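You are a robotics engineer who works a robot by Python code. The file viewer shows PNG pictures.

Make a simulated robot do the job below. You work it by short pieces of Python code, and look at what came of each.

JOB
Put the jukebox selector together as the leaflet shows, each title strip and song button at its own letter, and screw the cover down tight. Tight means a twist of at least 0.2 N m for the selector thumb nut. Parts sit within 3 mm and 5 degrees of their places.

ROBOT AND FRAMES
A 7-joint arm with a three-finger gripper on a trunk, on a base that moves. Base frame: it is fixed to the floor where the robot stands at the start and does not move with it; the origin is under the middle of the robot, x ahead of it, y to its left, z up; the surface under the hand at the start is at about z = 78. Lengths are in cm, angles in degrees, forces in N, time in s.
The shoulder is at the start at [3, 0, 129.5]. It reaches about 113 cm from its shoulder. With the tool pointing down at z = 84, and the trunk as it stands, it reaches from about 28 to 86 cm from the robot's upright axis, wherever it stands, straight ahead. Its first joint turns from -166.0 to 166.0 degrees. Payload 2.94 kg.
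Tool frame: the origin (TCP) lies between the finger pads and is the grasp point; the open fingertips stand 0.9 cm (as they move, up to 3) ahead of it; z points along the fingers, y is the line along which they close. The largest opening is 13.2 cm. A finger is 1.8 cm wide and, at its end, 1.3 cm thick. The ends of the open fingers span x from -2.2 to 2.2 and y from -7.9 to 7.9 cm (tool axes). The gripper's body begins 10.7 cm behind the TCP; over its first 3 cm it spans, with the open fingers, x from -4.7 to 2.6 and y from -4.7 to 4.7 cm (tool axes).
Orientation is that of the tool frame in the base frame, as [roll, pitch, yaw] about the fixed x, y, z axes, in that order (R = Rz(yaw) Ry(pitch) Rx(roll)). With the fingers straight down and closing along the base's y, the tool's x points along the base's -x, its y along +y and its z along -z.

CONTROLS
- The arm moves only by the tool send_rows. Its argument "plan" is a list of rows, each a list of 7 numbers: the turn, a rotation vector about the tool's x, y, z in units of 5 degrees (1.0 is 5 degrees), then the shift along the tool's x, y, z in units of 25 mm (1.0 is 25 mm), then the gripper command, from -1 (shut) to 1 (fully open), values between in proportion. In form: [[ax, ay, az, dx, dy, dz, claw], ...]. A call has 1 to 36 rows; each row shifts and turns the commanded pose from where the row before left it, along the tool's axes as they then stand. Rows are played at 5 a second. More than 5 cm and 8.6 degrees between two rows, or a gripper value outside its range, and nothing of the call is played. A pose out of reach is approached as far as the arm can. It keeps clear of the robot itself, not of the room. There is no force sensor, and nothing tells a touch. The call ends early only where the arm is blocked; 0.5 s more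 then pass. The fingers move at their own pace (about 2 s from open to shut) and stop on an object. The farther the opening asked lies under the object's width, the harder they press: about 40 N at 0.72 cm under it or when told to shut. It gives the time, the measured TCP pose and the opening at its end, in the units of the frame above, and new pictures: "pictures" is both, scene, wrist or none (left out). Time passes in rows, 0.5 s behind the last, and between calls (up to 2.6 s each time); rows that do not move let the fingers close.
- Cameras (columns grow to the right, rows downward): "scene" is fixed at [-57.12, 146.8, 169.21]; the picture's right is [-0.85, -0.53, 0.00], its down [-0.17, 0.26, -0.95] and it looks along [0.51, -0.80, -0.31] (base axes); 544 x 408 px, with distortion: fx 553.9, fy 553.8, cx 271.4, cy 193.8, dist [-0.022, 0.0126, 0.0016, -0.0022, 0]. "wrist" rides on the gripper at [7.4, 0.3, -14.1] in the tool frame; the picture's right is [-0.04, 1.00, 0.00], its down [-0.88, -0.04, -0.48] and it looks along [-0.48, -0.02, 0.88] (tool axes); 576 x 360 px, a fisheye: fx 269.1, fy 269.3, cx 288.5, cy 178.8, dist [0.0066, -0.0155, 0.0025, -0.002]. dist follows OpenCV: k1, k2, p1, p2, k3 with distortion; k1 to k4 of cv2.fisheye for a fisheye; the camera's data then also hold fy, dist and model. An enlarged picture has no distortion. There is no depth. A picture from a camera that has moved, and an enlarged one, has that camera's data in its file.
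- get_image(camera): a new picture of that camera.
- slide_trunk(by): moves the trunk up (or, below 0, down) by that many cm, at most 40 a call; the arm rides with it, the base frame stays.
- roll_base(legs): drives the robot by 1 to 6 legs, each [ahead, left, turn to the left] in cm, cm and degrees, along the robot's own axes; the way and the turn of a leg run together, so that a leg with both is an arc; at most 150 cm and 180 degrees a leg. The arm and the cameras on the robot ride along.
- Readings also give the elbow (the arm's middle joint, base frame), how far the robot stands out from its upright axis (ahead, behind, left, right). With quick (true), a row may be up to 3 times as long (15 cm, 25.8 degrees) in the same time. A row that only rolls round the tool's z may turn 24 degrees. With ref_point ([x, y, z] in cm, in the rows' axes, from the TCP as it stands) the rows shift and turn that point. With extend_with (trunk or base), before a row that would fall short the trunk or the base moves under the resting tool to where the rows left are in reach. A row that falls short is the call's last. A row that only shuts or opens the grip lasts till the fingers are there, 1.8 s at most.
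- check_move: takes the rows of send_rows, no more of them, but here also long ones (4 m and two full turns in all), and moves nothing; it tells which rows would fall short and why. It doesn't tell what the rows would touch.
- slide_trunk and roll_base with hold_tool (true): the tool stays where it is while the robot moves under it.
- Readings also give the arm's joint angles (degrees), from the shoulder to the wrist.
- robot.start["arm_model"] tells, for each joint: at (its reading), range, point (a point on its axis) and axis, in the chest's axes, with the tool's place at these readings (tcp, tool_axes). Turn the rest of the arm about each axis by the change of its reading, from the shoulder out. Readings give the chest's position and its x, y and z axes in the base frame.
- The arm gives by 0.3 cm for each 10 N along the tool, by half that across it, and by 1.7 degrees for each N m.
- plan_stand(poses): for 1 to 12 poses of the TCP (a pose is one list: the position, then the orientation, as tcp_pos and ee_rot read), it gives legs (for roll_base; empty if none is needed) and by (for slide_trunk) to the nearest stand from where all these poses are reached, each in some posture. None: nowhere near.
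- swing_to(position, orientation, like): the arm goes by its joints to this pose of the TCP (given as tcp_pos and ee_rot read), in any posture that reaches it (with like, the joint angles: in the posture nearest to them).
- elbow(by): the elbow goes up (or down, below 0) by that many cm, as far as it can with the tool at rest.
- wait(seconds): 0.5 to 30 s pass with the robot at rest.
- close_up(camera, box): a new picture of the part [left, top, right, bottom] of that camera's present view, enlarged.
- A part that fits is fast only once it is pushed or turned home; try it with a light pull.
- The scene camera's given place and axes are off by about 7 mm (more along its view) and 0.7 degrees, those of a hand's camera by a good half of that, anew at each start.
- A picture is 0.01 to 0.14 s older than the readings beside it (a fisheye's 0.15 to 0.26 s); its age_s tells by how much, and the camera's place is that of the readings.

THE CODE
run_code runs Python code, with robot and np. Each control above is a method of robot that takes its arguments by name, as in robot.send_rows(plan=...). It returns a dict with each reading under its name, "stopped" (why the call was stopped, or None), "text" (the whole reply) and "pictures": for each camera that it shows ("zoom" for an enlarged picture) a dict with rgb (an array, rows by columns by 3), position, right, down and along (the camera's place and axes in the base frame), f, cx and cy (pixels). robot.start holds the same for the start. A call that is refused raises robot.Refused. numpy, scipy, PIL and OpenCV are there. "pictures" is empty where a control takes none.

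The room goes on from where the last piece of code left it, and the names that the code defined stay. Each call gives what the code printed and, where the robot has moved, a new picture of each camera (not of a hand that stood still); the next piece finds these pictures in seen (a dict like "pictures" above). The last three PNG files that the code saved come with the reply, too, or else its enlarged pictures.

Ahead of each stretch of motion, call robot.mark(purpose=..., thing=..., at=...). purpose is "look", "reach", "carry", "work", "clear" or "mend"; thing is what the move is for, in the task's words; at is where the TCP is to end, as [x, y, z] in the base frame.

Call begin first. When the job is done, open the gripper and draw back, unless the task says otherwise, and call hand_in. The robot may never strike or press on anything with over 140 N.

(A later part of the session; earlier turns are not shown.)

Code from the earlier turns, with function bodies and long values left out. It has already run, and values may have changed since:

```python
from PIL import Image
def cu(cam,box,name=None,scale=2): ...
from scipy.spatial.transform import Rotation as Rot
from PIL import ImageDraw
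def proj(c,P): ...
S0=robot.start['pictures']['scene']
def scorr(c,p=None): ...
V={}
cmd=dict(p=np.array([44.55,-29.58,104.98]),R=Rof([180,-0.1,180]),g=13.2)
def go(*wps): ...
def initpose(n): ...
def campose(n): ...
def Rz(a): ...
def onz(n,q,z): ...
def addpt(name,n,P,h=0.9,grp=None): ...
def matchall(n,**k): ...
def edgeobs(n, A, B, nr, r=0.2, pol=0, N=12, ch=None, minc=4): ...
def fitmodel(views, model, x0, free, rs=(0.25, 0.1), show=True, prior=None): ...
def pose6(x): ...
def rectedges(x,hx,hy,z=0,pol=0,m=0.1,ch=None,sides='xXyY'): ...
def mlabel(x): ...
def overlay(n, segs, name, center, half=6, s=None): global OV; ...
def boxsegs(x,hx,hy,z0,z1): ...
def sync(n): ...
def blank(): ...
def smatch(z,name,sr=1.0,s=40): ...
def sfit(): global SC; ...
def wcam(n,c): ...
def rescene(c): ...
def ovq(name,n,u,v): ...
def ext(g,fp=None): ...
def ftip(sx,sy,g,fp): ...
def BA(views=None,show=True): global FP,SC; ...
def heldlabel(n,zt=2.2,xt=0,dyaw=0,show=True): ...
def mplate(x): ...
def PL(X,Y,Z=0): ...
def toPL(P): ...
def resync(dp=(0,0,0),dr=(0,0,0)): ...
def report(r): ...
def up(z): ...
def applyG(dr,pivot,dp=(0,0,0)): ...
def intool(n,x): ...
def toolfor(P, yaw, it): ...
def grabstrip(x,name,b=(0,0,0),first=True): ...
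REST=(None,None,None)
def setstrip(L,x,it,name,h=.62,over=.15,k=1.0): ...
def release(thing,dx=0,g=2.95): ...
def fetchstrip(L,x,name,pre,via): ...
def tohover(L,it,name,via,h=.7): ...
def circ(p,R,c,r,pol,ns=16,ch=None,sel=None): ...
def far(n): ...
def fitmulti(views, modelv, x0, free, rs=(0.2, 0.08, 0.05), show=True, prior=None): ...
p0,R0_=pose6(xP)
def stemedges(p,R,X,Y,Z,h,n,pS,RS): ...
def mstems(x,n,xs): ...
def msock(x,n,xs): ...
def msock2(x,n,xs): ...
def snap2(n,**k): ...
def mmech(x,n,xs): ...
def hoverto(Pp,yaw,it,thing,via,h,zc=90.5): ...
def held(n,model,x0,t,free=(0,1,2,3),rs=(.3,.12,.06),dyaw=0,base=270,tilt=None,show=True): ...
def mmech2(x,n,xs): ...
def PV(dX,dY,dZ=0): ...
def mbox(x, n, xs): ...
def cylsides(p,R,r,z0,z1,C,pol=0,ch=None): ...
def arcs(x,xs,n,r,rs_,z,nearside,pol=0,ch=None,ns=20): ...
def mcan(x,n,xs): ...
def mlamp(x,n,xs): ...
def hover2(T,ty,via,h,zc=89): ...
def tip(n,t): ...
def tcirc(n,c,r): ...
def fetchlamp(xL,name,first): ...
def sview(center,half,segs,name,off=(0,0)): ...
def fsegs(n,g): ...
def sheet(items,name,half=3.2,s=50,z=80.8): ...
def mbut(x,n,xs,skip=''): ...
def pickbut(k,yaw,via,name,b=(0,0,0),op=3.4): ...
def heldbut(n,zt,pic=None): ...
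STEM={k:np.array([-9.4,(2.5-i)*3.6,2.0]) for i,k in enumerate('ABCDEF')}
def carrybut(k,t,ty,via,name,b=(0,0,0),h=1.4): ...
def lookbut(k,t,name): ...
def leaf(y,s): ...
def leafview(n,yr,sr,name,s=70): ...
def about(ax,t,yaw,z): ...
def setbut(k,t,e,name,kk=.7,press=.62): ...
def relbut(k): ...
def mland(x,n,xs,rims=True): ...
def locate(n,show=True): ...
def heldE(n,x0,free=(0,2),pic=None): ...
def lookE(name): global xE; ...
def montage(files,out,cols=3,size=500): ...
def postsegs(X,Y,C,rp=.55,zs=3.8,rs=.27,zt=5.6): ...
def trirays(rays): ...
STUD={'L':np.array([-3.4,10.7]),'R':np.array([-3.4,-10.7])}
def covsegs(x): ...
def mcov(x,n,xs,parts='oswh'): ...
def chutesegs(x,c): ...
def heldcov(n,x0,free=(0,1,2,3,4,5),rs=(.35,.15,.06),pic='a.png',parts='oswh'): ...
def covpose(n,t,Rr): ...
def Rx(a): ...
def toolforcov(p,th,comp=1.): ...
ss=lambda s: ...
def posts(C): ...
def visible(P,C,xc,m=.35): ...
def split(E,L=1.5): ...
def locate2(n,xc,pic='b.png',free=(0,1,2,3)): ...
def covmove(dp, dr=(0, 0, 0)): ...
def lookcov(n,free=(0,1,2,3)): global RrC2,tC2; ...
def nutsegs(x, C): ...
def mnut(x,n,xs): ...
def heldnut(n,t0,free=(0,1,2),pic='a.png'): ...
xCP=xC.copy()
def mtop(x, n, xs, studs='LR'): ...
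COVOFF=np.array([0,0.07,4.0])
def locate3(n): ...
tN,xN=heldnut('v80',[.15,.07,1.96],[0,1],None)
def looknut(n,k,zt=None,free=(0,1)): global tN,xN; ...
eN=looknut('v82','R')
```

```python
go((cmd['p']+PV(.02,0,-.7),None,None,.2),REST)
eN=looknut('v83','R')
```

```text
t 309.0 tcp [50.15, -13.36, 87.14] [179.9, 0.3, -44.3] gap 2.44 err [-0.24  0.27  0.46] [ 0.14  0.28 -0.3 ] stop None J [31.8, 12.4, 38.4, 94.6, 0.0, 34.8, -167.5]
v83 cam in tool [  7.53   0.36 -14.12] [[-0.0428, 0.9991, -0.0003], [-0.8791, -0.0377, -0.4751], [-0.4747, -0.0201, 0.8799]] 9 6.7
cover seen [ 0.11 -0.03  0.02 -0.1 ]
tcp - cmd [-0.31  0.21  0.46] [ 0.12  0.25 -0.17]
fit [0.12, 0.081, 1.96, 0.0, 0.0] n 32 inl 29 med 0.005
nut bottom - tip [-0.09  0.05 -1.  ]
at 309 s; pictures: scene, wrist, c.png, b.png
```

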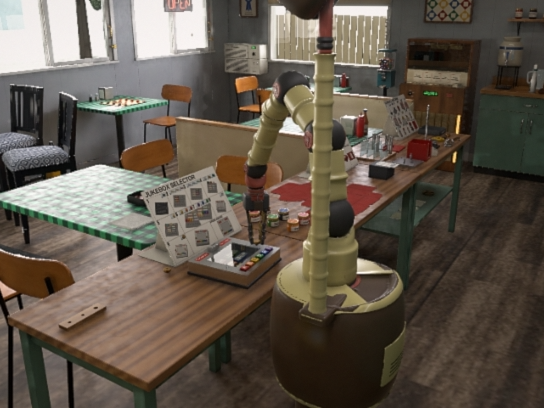

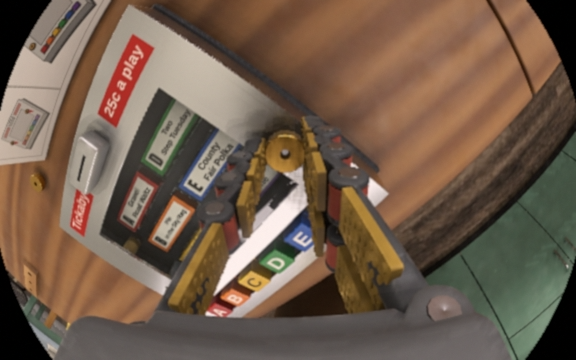

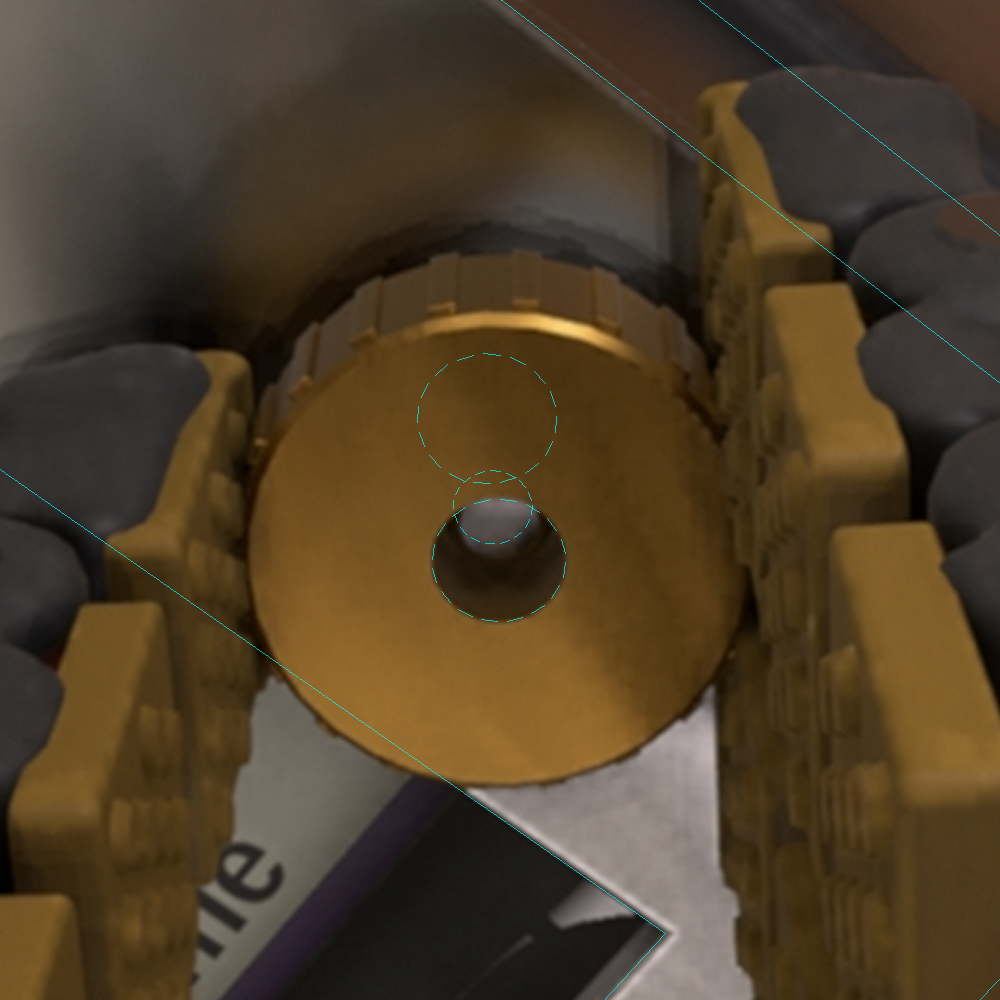

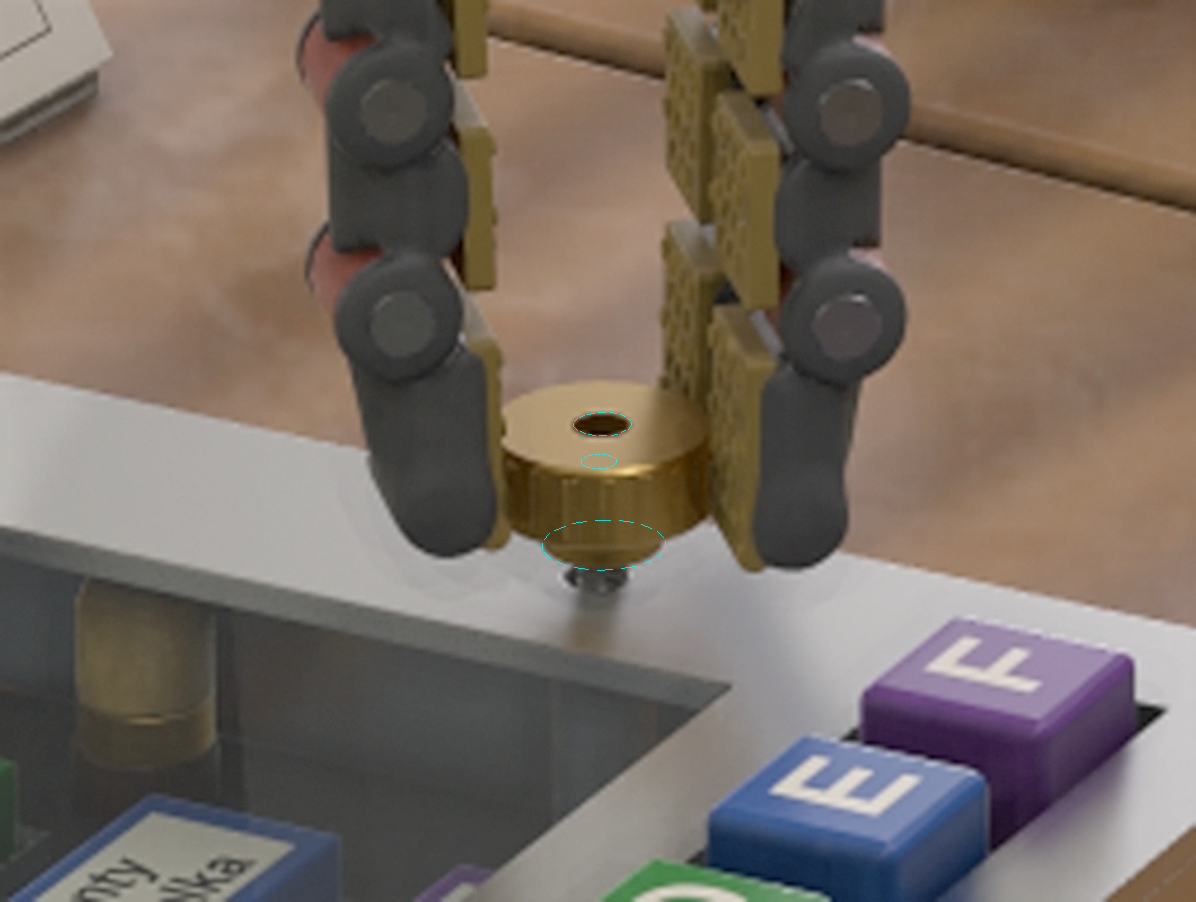

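```python
def yawof(R): return np.degrees(np.arctan2(R[1,0],R[0,0]))%360
def twist(deg,step=12,ref=None,dz=0):
    # deg>0: clockwise seen from above (= positive about the tool's z)
    ref=np.array([tN[0],tN[1],0]) if ref is None else np.array(ref,float)
    n=int(np.ceil(abs(deg)/step-1e-6)); a=deg/n; g=float(np.clip(cmd['g']/6.6-1,-1,1))
    rows=[[0,0,a/5,0,0,dz/n/2.5,g] for i in range(n)]
    r=robot.send_rows(plan=rows,ref_point=[float(x) for x in ref])
    if r['stopped']: print(r['text'])
    Rn=cmd['R']@Rz(deg); cmd['p']=cmd['p']+cmd['R']@(ref+[0,0,dz])-Rn@ref; cmd['R']=Rn; report(r); return r
robot.mark(purpose='work',thing='selector thumb nut',at=up(cmd['p'][2]-.2))
twist(132,12)
eN=looknut('v84','R')
```

```text
t 311.6 tcp [50.17, -13.5, 87.02] [179.6, -0.4, -175.8] gap 2.44 err [-0.38  0.34  0.34] [0.37 0.43 0.2 ] stop None J [32.0, 12.9, 38.2, 94.2, 0.2, 35.1, -36.3]
v84 cam in tool [  7.37   0.12 -14.16] [[-0.0436, 0.9991, 0.0006], [-0.8788, -0.0381, -0.4757], [-0.4752, -0.0212, 0.8796]] 9 6.4
cover seen [ 0.48 -0.16 -0.13 -2.14]
tcp - cmd [-0.43  0.31  0.5 ] [0.33 0.45 2.34]
fit [0.094, 0.084, 1.96, 0.0, 0.0] n 32 inl 26 med 0.006
nut bottom - tip [-0.19  0.17 -0.95]
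at 312 s; pictures: scene, wrist, c.png, b.png
```

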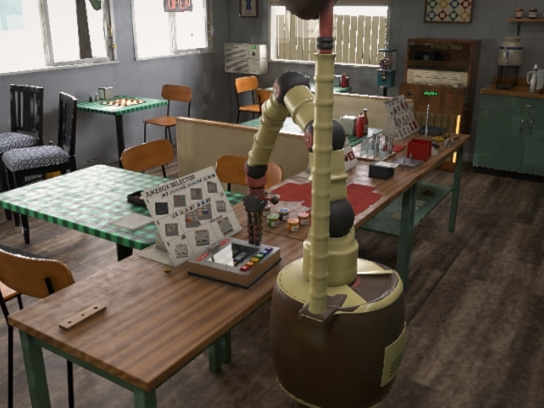

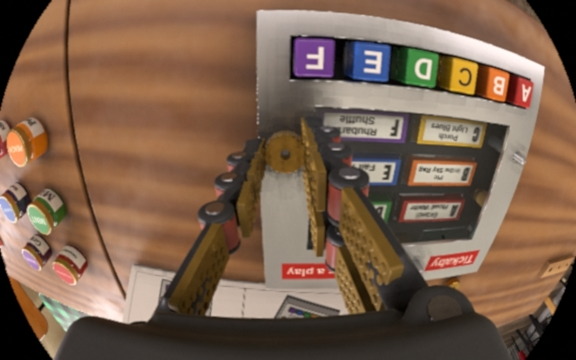

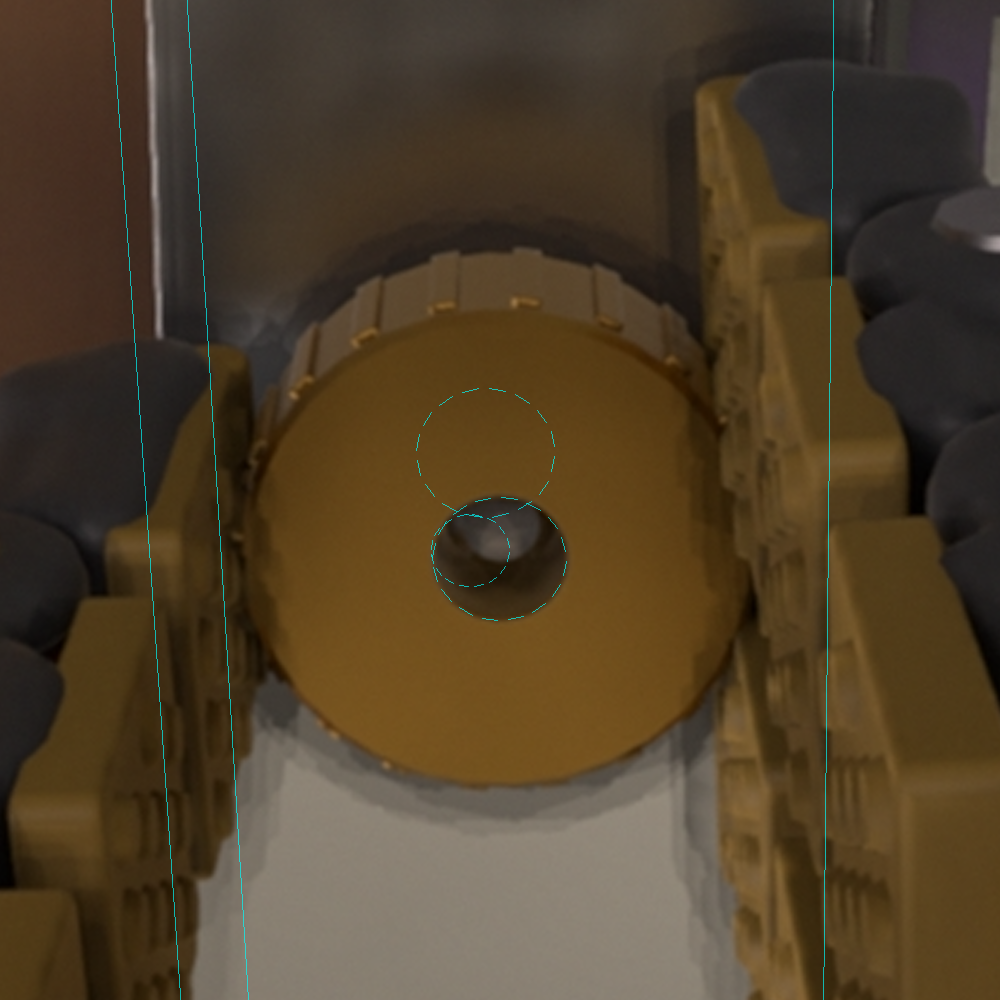

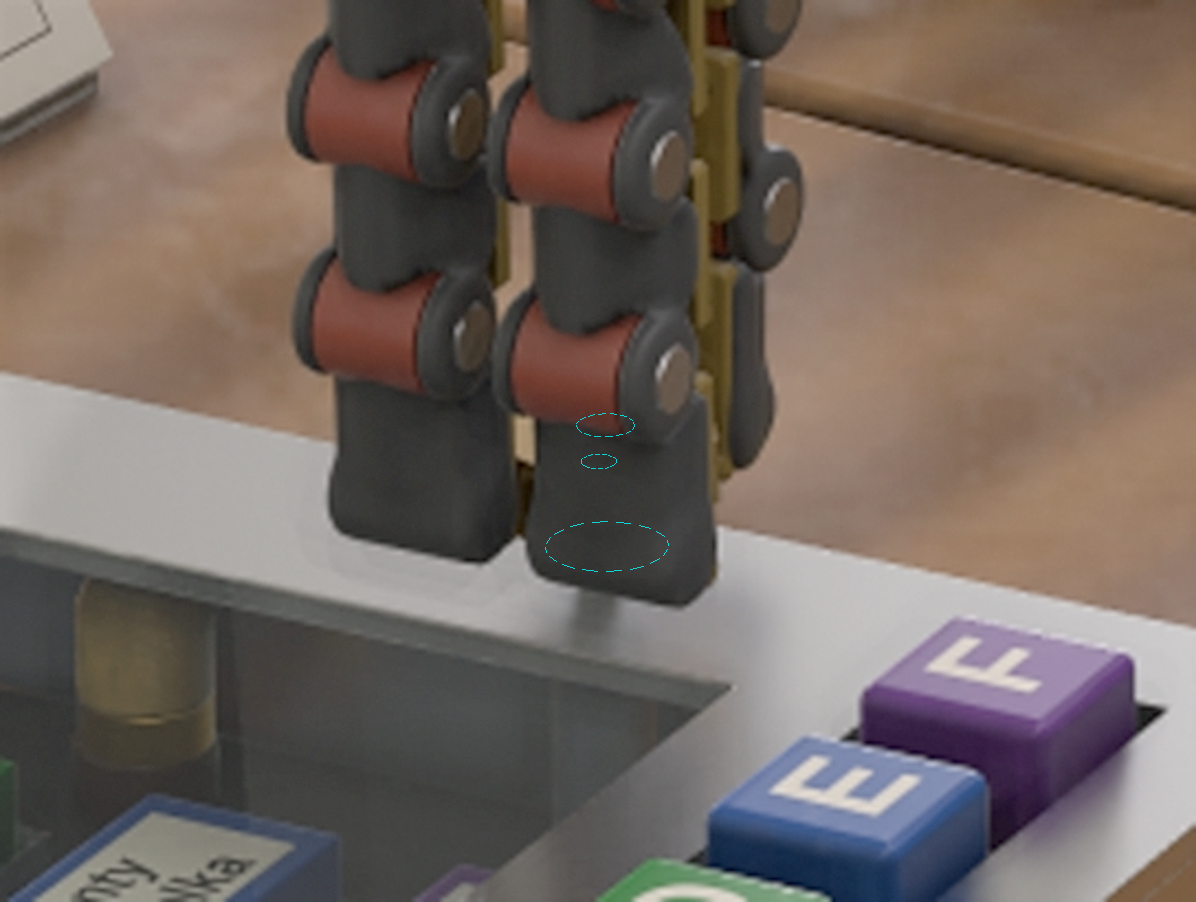

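```python
def mtop(x,n,xs):
    p,R=pose6(x); E=mcov(x,n,xs,'ow')
    for k in 'ABCDEF':
        c=STEM[k]+[0,0,2.8]-COVOFF; X=np.r_[p+R@c,x[3:6],1.18,.8]; pS,RS=pose6(xs)
        C=campose(n)[0]
        for s,u in zip('XxYy',[(1,0,0),(-1,0,0),(0,1,0),(0,-1,0)]):
            if (C-pS-RS@c)@(RS@np.array(u))<0: E+=rectedges(X,1.18,1.18,-.08,0,m=.3,sides=s)
    return E
def locate3(n,pic=None):
    initpose(n)
    x=fitmulti([n],mtop,xCP,[0,1],rs=(.25,.15),show=False,prior={0:.2,1:.2})
    x=fitmulti([n],mtop,x,[0,1,2,3],rs=(.15,.1,.06),show=False)
    if pic: overlay(n,mtop(x,n,x),pic,x[:3]+[-3,-5,0],14)
    p,R=pose6(x); p0,R0=pose6(xCP); G=R0@R.T; v=V[n]; print('cover seen',(x[:4]-xCP[:4]).round(2)); v['p']=p0+G@(v['p']-p); v['R']=G@v['R']
    print(n,'tcp',v['p'],'tcp - cmd',v['p']-cmd['p'],Rot.from_matrix(v['R']@cmd['R'].T).as_rotvec(degrees=True))
locate3('v83'); locate3('v84','a.png')
print(tip('v84',tN[:3]+[0,0,1.5])-[*STUD['R'],5.4])
```

```text
cover seen [ 0.11 -0.03  0.03 -0.16]
v83 tcp [ 50.1  -13.41  87.12] tcp - cmd [-0.45  0.43  0.44] [  0.35  -0.01 131.89]
cover seen [ 0.1  -0.14  0.04 -0.55]
v84 tcp [ 50.2  -13.47  87.01] tcp - cmd [-0.35  0.37  0.33] [0.33 0.45 0.76]
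[-0.1   0.22 -1.13]
at 312 s; pictures: a.png
```

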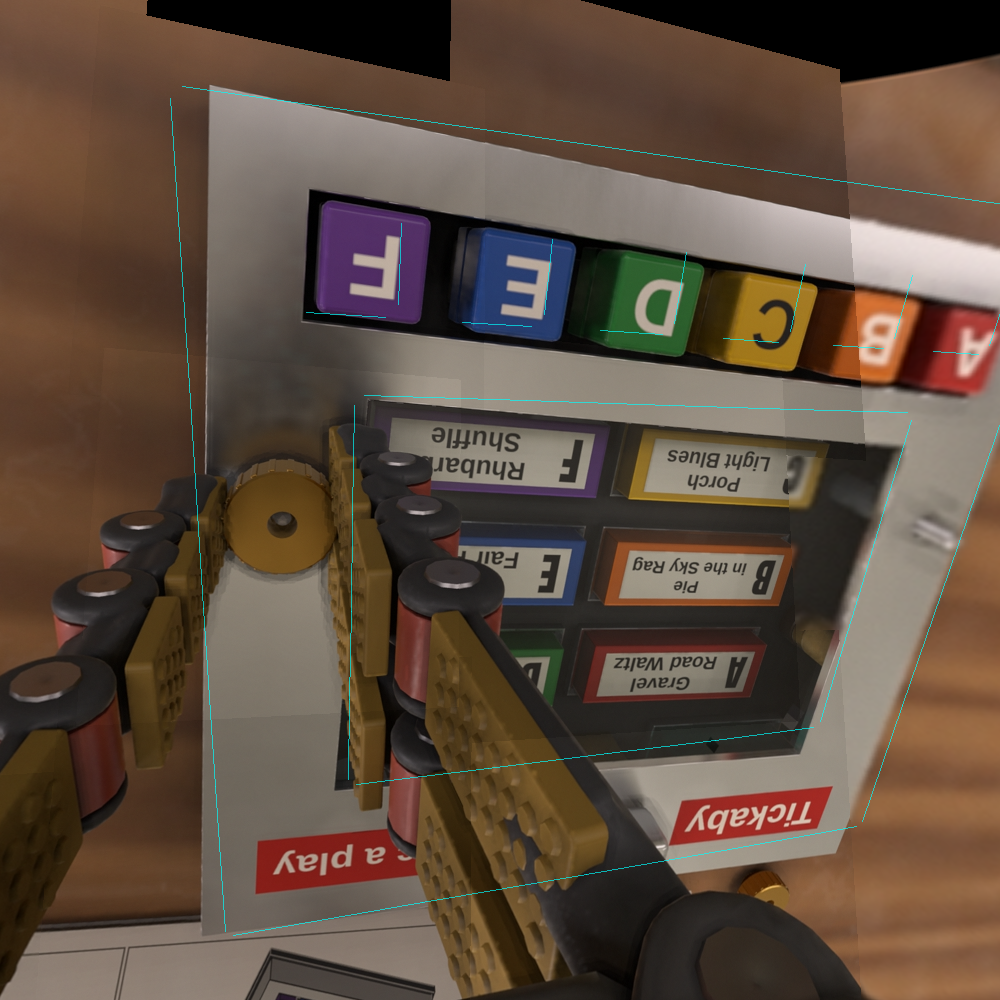

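```python
def twist(deg,step=12,ref=None,dz=0,rest=2):
    ref=np.array([tN[0],tN[1],0]) if ref is None else np.array(ref,float)
    n=int(np.ceil(abs(deg)/step-1e-6)); a=deg/n; g=float(np.clip(cmd['g']/6.6-1,-1,1))
    rows=[[0,0,a/5,0,0,dz/n/2.5,g] for i in range(n)]+[[0,0,0,0,0,0,g]]*rest
    r=robot.send_rows(plan=rows,ref_point=[float(x) for x in ref])
    if r['stopped']: print(r['text'])
    Rn=cmd['R']@Rz(deg); cmd['p']=cmd['p']+cmd['R']@(ref+[0,0,dz])-Rn@ref; cmd['R']=Rn; report(r); return r
twist(60,7.5,ref=(.05,.06,0),dz=.08)
eN=looknut('v85','R')
```

```text
t 313.6 tcp [50.18, -13.5, 87.05] [-179.8, -0.6, 123.8] gap 2.44 err [-0.29  0.36  0.45] [ 0.39  0.5  -0.2 ] stop None J [32.1, 13.0, 38.1, 94.2, 0.3, 35.1, 23.9]
v85 cam in tool [  7.25   0.14 -14.12] [[-0.0441, 0.999, -0.0013], [-0.8781, -0.0394, -0.4769], [-0.4765, -0.0199, 0.8789]] 9 5.7
cover seen [ 0.06  0.08  0.01 -0.08]
v85 tcp [ 50.13 -13.69  87.06] tcp - cmd [-0.35  0.16  0.46] [ 0.38  0.47 -0.13]
fit [0.09, 0.076, 1.96, 0.0, 0.0] n 30 inl 25 med 0.004
nut bottom - tip [-0.08  0.04 -1.08]
at 314 s; pictures: scene, wrist, c.png, b.png
```

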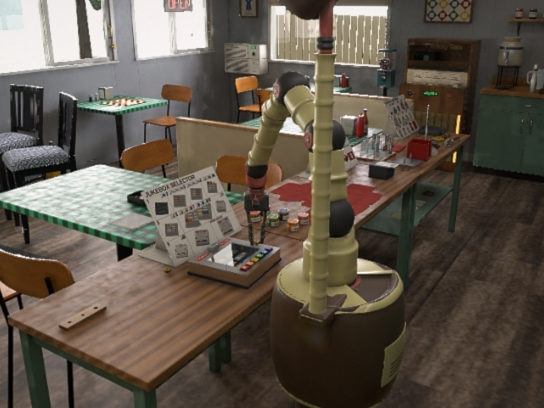

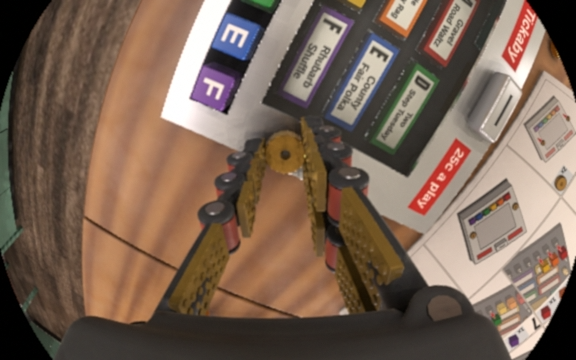

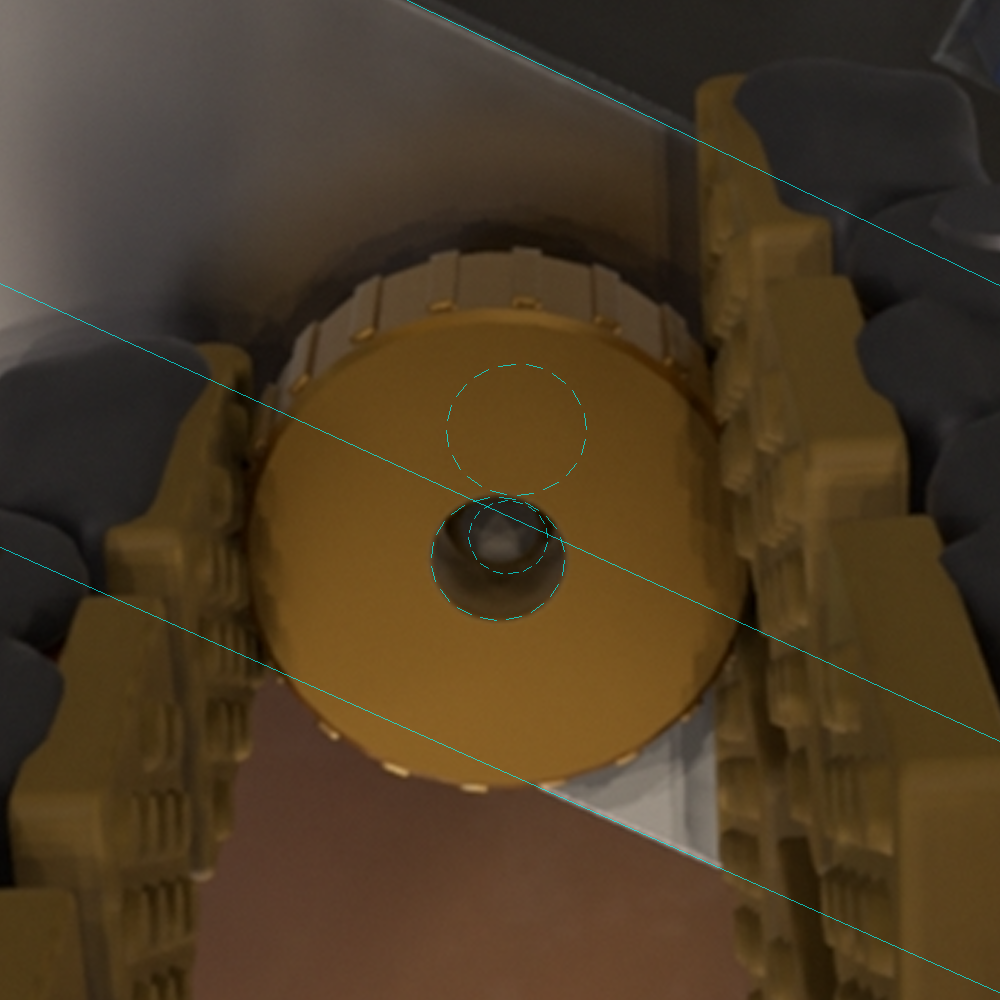

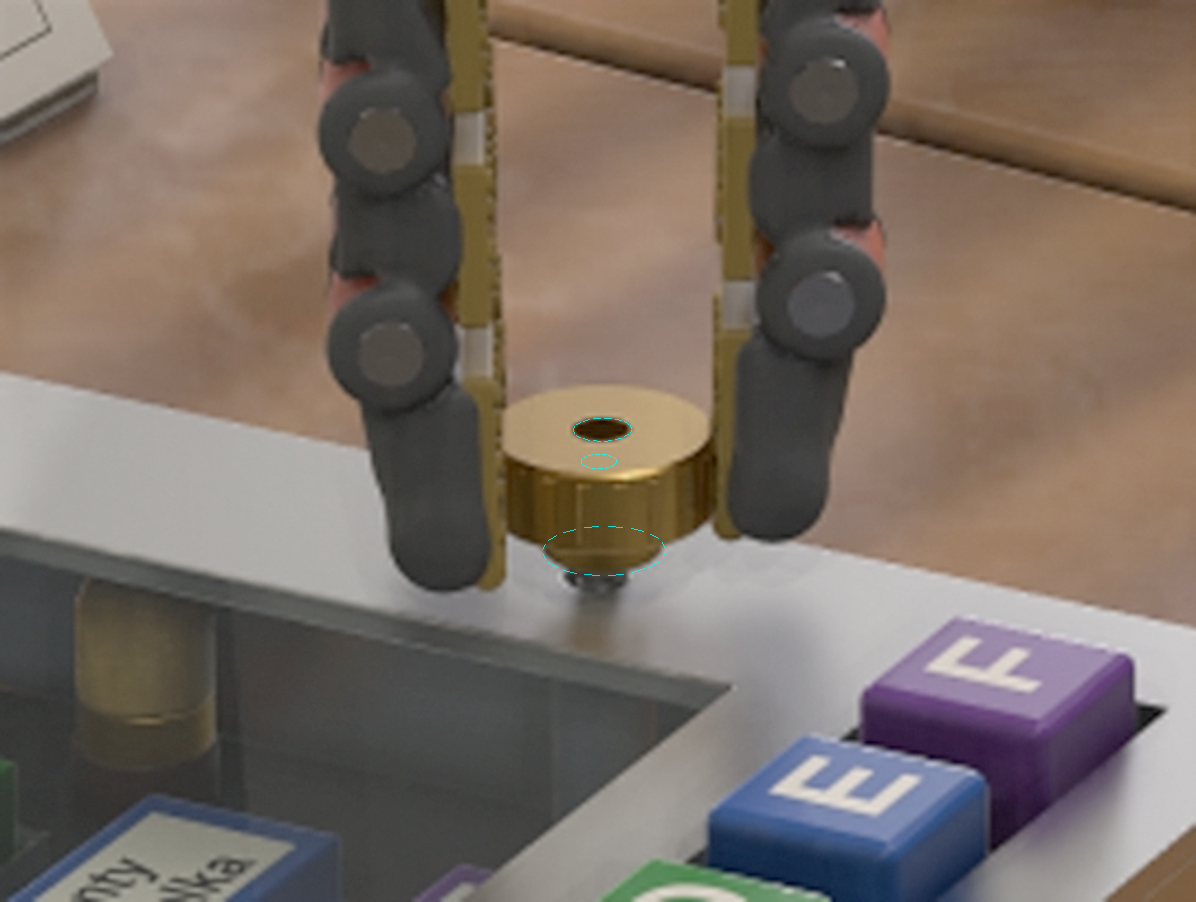

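```python
from scipy import ndimage as ndi
def nuth(k,save=None):
    c=PL(*STUD[k],5.5); S=scorr(S0); u,v=proj(S,c); hp=1.8*2.9; out=[]
    for i in range(3):
        z=rescene(cu('scene',[u-hp*1.4,v-hp*1.05,u+hp*1.4,v+hp*1.05])); g=z['rgb'].astype(float).mean(2)
        p0=proj(z,PL(*STUD[k],5.7)); px=np.linalg.norm(proj(z,PL(*STUD[k],6.7))-p0)
        x0,y0=int(p0[0]),int(p0[1]); w=g[y0-17:y0+17,x0-22:x0+24]
        bg=np.percentile(w,60); d=np.clip((bg*.62-w)/(bg*.2),0,1); lab,nl=ndi.label(d>0); sz=ndi.sum(d,lab,range(1,nl+1)); d=d*(lab==1+np.argmax(sz))
        cy,cx=ndi.center_of_mass(d); out.append([cx+x0-22-p0[0],5.7-(cy+y0-17-p0[1])/px,d.sum()])
    if save: Image.fromarray(z['rgb']).resize((1088,816),Image.BICUBIC).save(save)
    o=np.mean(out,0); print('nut hole dx px, top Z, area',o.round(3).tolist(),np.std(out,0).round(3)); return o[1]
HR=[(192,nuth('R'))]
twist(144,18,ref=(.05,.06,0),dz=0)
HR.append((336,nuth('R','a.png')))
eN=looknut('v86','R')
```

```text
nut hole dx px, top Z, area [1.169, 5.766, 210.175] [0.01 0.   0.15]
t 315.7 tcp [50.25, -13.41, 86.92] [-179.8, 0.5, -20.1] gap 2.44 err [-0.22  0.3   0.32] [ 0.36  0.4  -0.1 ] stop None J [31.8, 13.0, 38.1, 94.5, 0.2, 34.9, 168.2]
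nut hole dx px, top Z, area [1.231, 5.726, 192.446] [0.02 0.   0.31]
v86 cam in tool [  7.39   0.41 -14.14] [[-0.0422, 0.9991, -0.0006], [-0.8786, -0.0374, -0.4761], [-0.4757, -0.0196, 0.8794]] 9 6.9
cover seen [ 0.3  -0.05 -0.02 -0.66]
v86 tcp [ 50.04 -13.45  86.97] tcp - cmd [-0.43  0.26  0.37] [0.36 0.4  0.6 ]
fit [0.056, 0.075, 1.96, 0.0, 0.0] n 32 inl 29 med 0.007
nut bottom - tip [-0.14  0.08 -1.17]
at 316 s; pictures: scene, wrist, a.png, c.png, b.png
```

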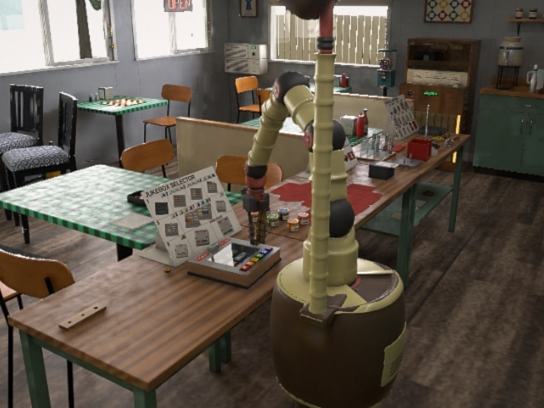

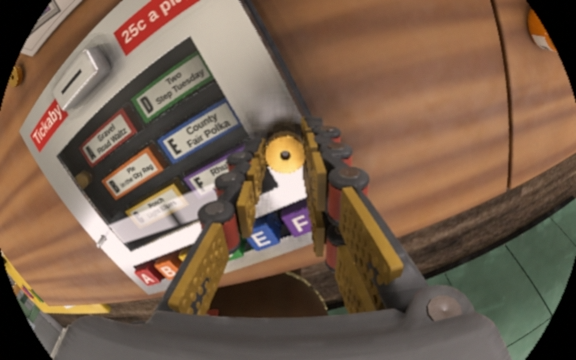

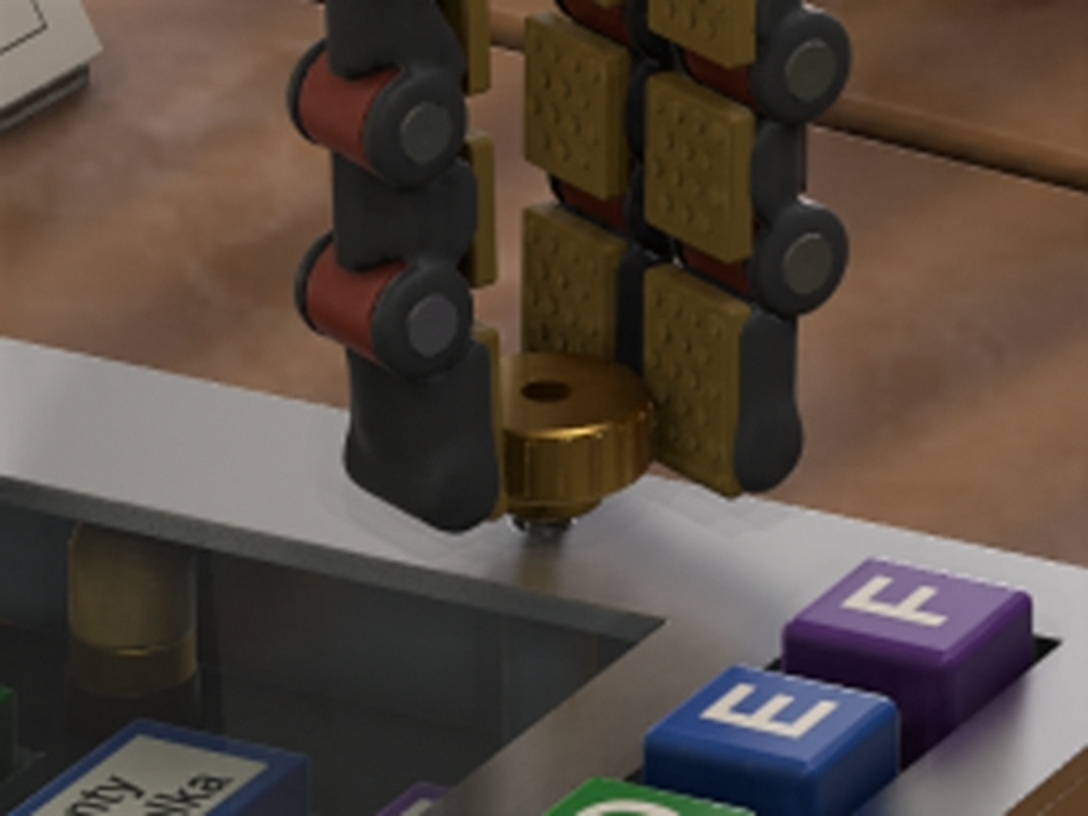

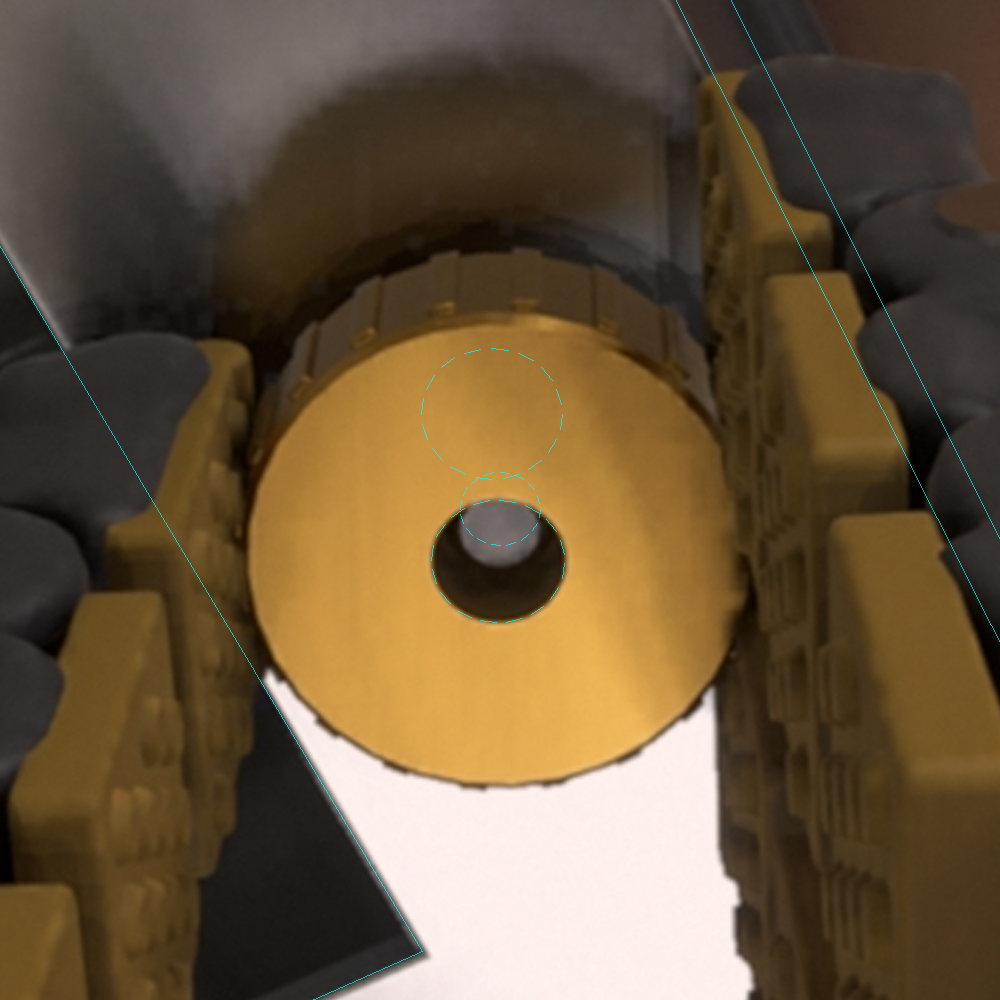

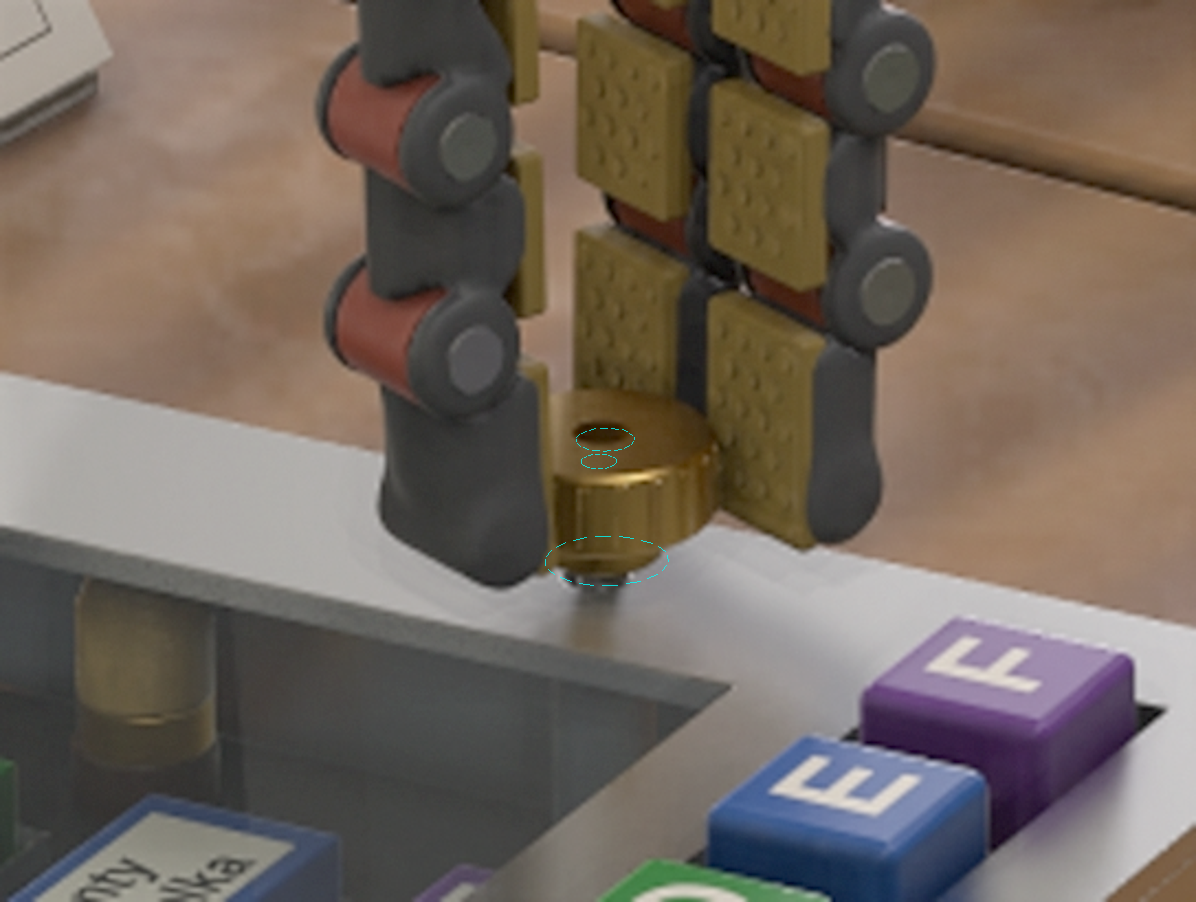

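```python
REF=np.array([.04,.06,0])
def play(steps,ref=None):
    # steps: (roll deg cw, shift in base frame, gap or None)
    ref=REF if ref is None else np.array(ref,float); rows=[]; R=cmd['R'].copy(); q=cmd['p']+R@ref; g=cmd['g']
    for a,d,gg in steps:
        g=g if gg is None else gg; d=np.zeros(3) if d is None else np.array(d,float)
        rows.append([0.,0.,float(a/5),*[float(v) for v in R.T@d/2.5],float(np.clip(g/6.6-1,-1,1))]); q=q+d; R=R@Rz(a)
    for i in range(0,len(rows),36):
        r=robot.send_rows(plan=rows[i:i+36],ref_point=[float(x) for x in ref])
        if r['stopped']: print(r['text']); break
    cmd.update(p=q-R@ref,R=R,g=g); report(r); return r
def rolls(deg,step):
    n=int(np.ceil(abs(deg)/step-1e-6)); return [(deg/n,None,None)]*n
PAUSE=(0,None,None)
def regrip(back,up_=.2,dxy=(0,0)): return [(0,(*dxy,up_),None),(0,None,3.6)]+rolls(-back,24)+[PAUSE,(0,None,1.75)]
play(regrip(336,.22,(-.04,0))+[(8,(0,0,-.14),None)]+rolls(328,22)+[PAUSE,PAUSE])
HR.append((672,nuth('R','a.png')))
eN=looknut('v87','R')
```

```text
t 324.5 tcp [50.38, -13.43, 86.84] [-179.9, 0.0, -20.3] gap 2.38 err [-0.05  0.28  0.16] [ 0.09 -0.03 -0.3 ] stop None J [31.9, 12.7, 38.1, 95.1, 0.2, 33.9, 168.3]
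nut hole dx px, top Z, area [1.225, 5.634, 189.196] [0.01 0.   0.68]
v87 cam in tool [  7.38   0.54 -14.03] [[-0.043, 0.9991, -0.0008], [-0.8788, -0.0382, -0.4756], [-0.4752, -0.0197, 0.8797]] 9 6.1
cover seen [-0.11 -0.06 -0.03 -0.57]
v87 tcp [ 50.55 -13.51  86.84] tcp - cmd [0.12 0.2  0.16] [ 0.08 -0.05  0.29]
fit [-0.083, -0.013, 1.96, 0.0, 0.0] n 32 inl 20 med 0.011
nut bottom - tip [ 0.3   0.09 -1.3 ]
at 325 s; pictures: scene, wrist, a.png, c.png, b.png
```

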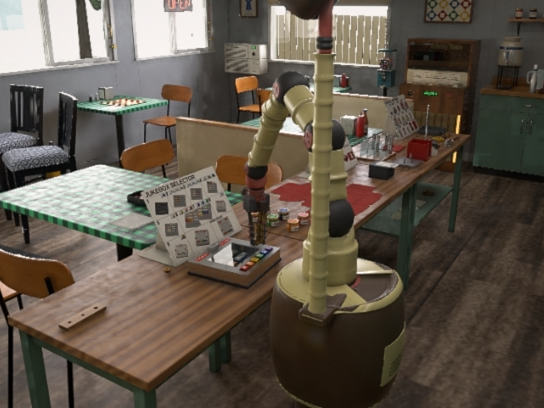

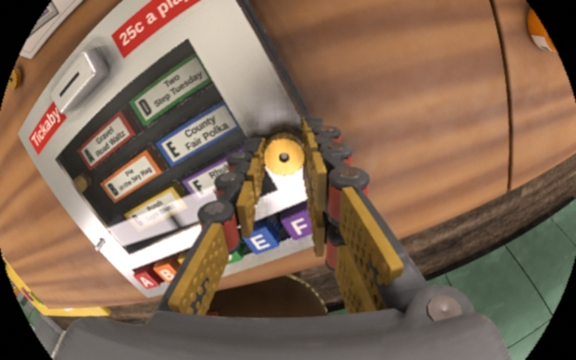

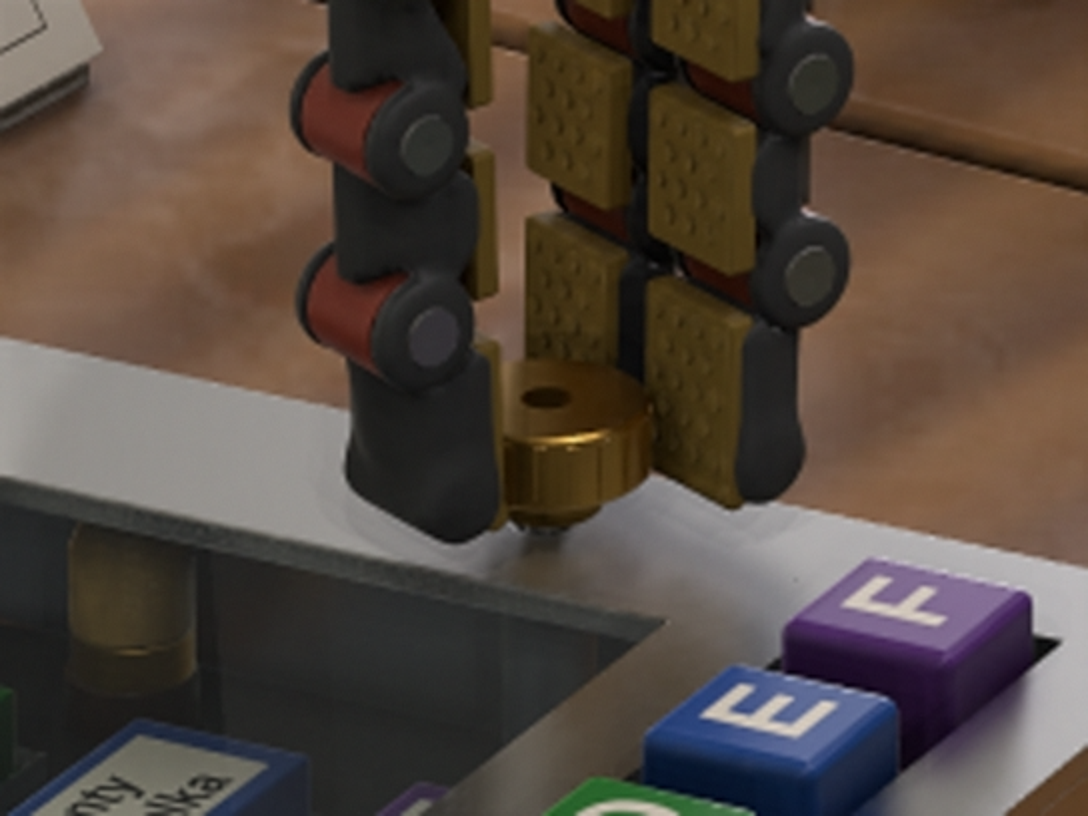

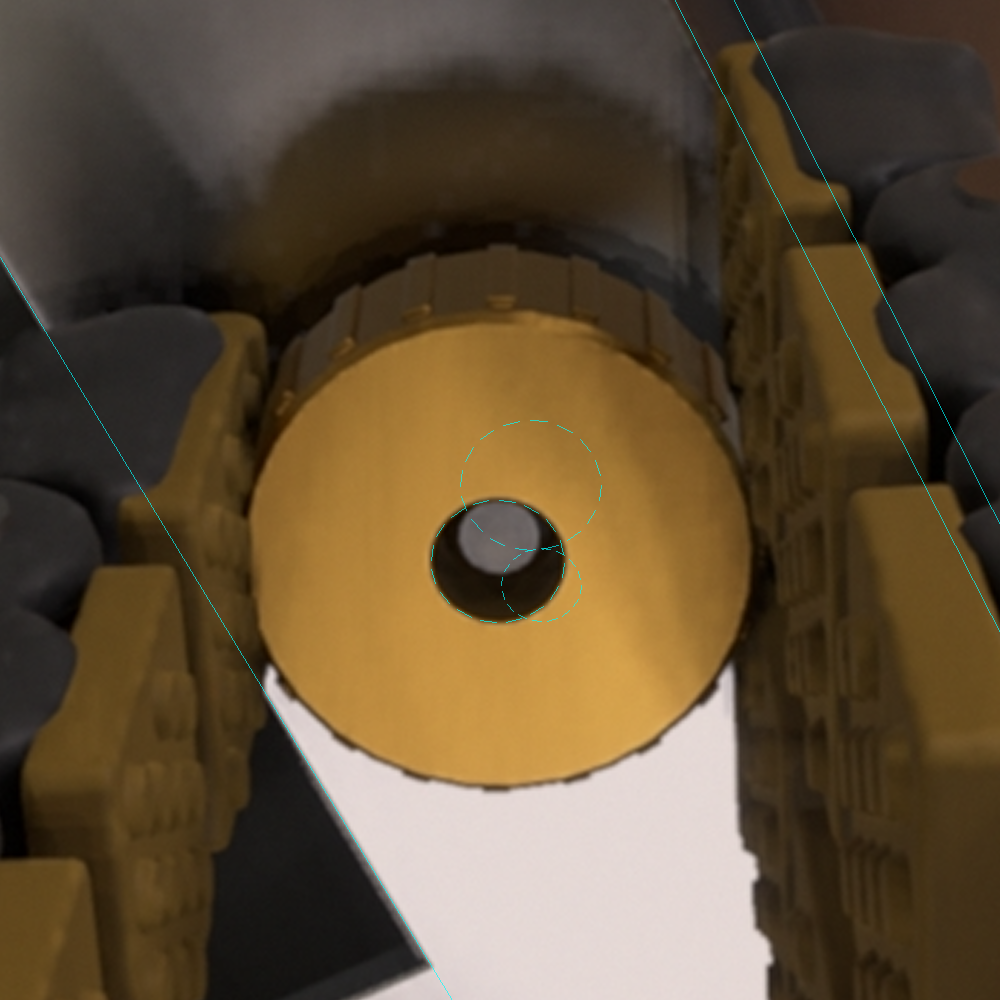

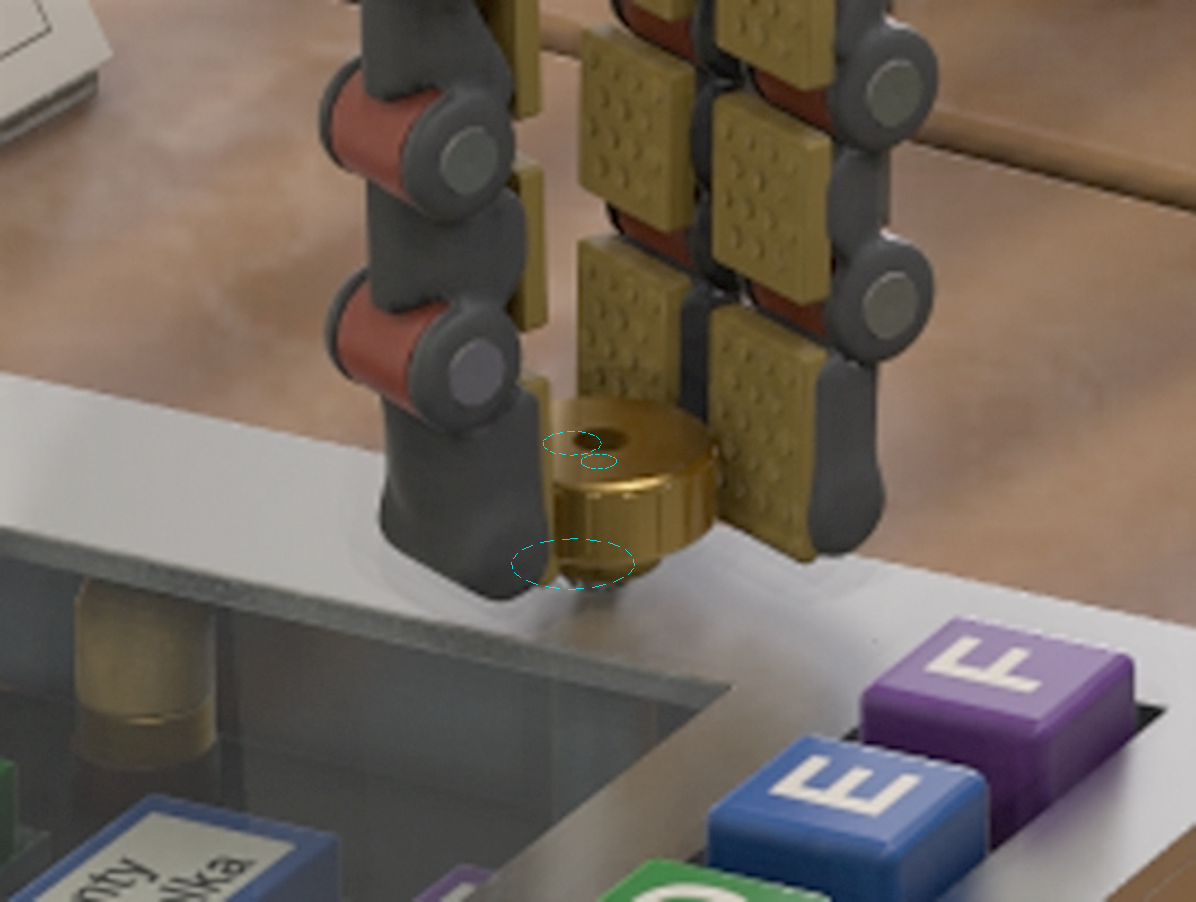

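```python
def nutzoom(k,name,Ztop=None):
    c=PL(*STUD[k],4.8); S=scorr(S0); u,v=proj(S,c); hp=1.8*2.9
    zs=[rescene(cu('scene',[u-hp*1.4,v-hp*1.05,u+hp*1.4,v+hp*1.05])) for i in range(4)]; z=zs[0]; a=np.mean([q['rgb'].astype(float) for q in zs],0)
    p0=proj(z,c); x0,y0=int(p0[0])-70,int(p0[1])-65; w=a[y0:y0+130,x0:x0+140]; K=8
    I=Image.fromarray((255*np.clip(w/190,0,1)**.6).astype(np.uint8)).resize((140*K,130*K),Image.BICUBIC); d=ImageDraw.Draw(I,'RGBA')
    pp=lambda P:tuple((proj(z,P)-[x0,y0]+.5)*K)
    for Z in np.arange(3.5,6.01,.1):
        q=pp(PL(*STUD[k],Z)); big=abs(Z*2-round(Z*2))<.01; d.line([(0,q[1]),(40 if big else 20,q[1])],fill=(0,255,255,255)); d.line([(q[0]-4,q[1]),(q[0]+4,q[1])],fill=(0,255,255,200))
        if big: d.text((44,q[1]-5),'%.1f'%Z,fill=(0,255,255,255))
    I.save(name); print('px/cm up',pp(PL(*STUD[k],4))[1]-pp(PL(*STUD[k],5))[1],'Z4 at',pp(PL(*STUD[k],4)),'fore',np.array(pp(PL(*STUD[k],4)-np.array([.555,-.832,0])))-pp(PL(*STUD[k],4)))
nutzoom('R','a.png'); nutzoom('L','b.png')
```

```text
px/cm up 291.7790358225857 Z4 at (np.float64(566.929369932428), np.float64(761.0213054399737)) fore [  0.46 130.97]
px/cm up 314.62299264577814 Z4 at (np.float64(578.1575127964143), np.float64(782.014274895736)) fore [-17.27 156.74]
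at 325 s; pictures: a.png, b.png
```

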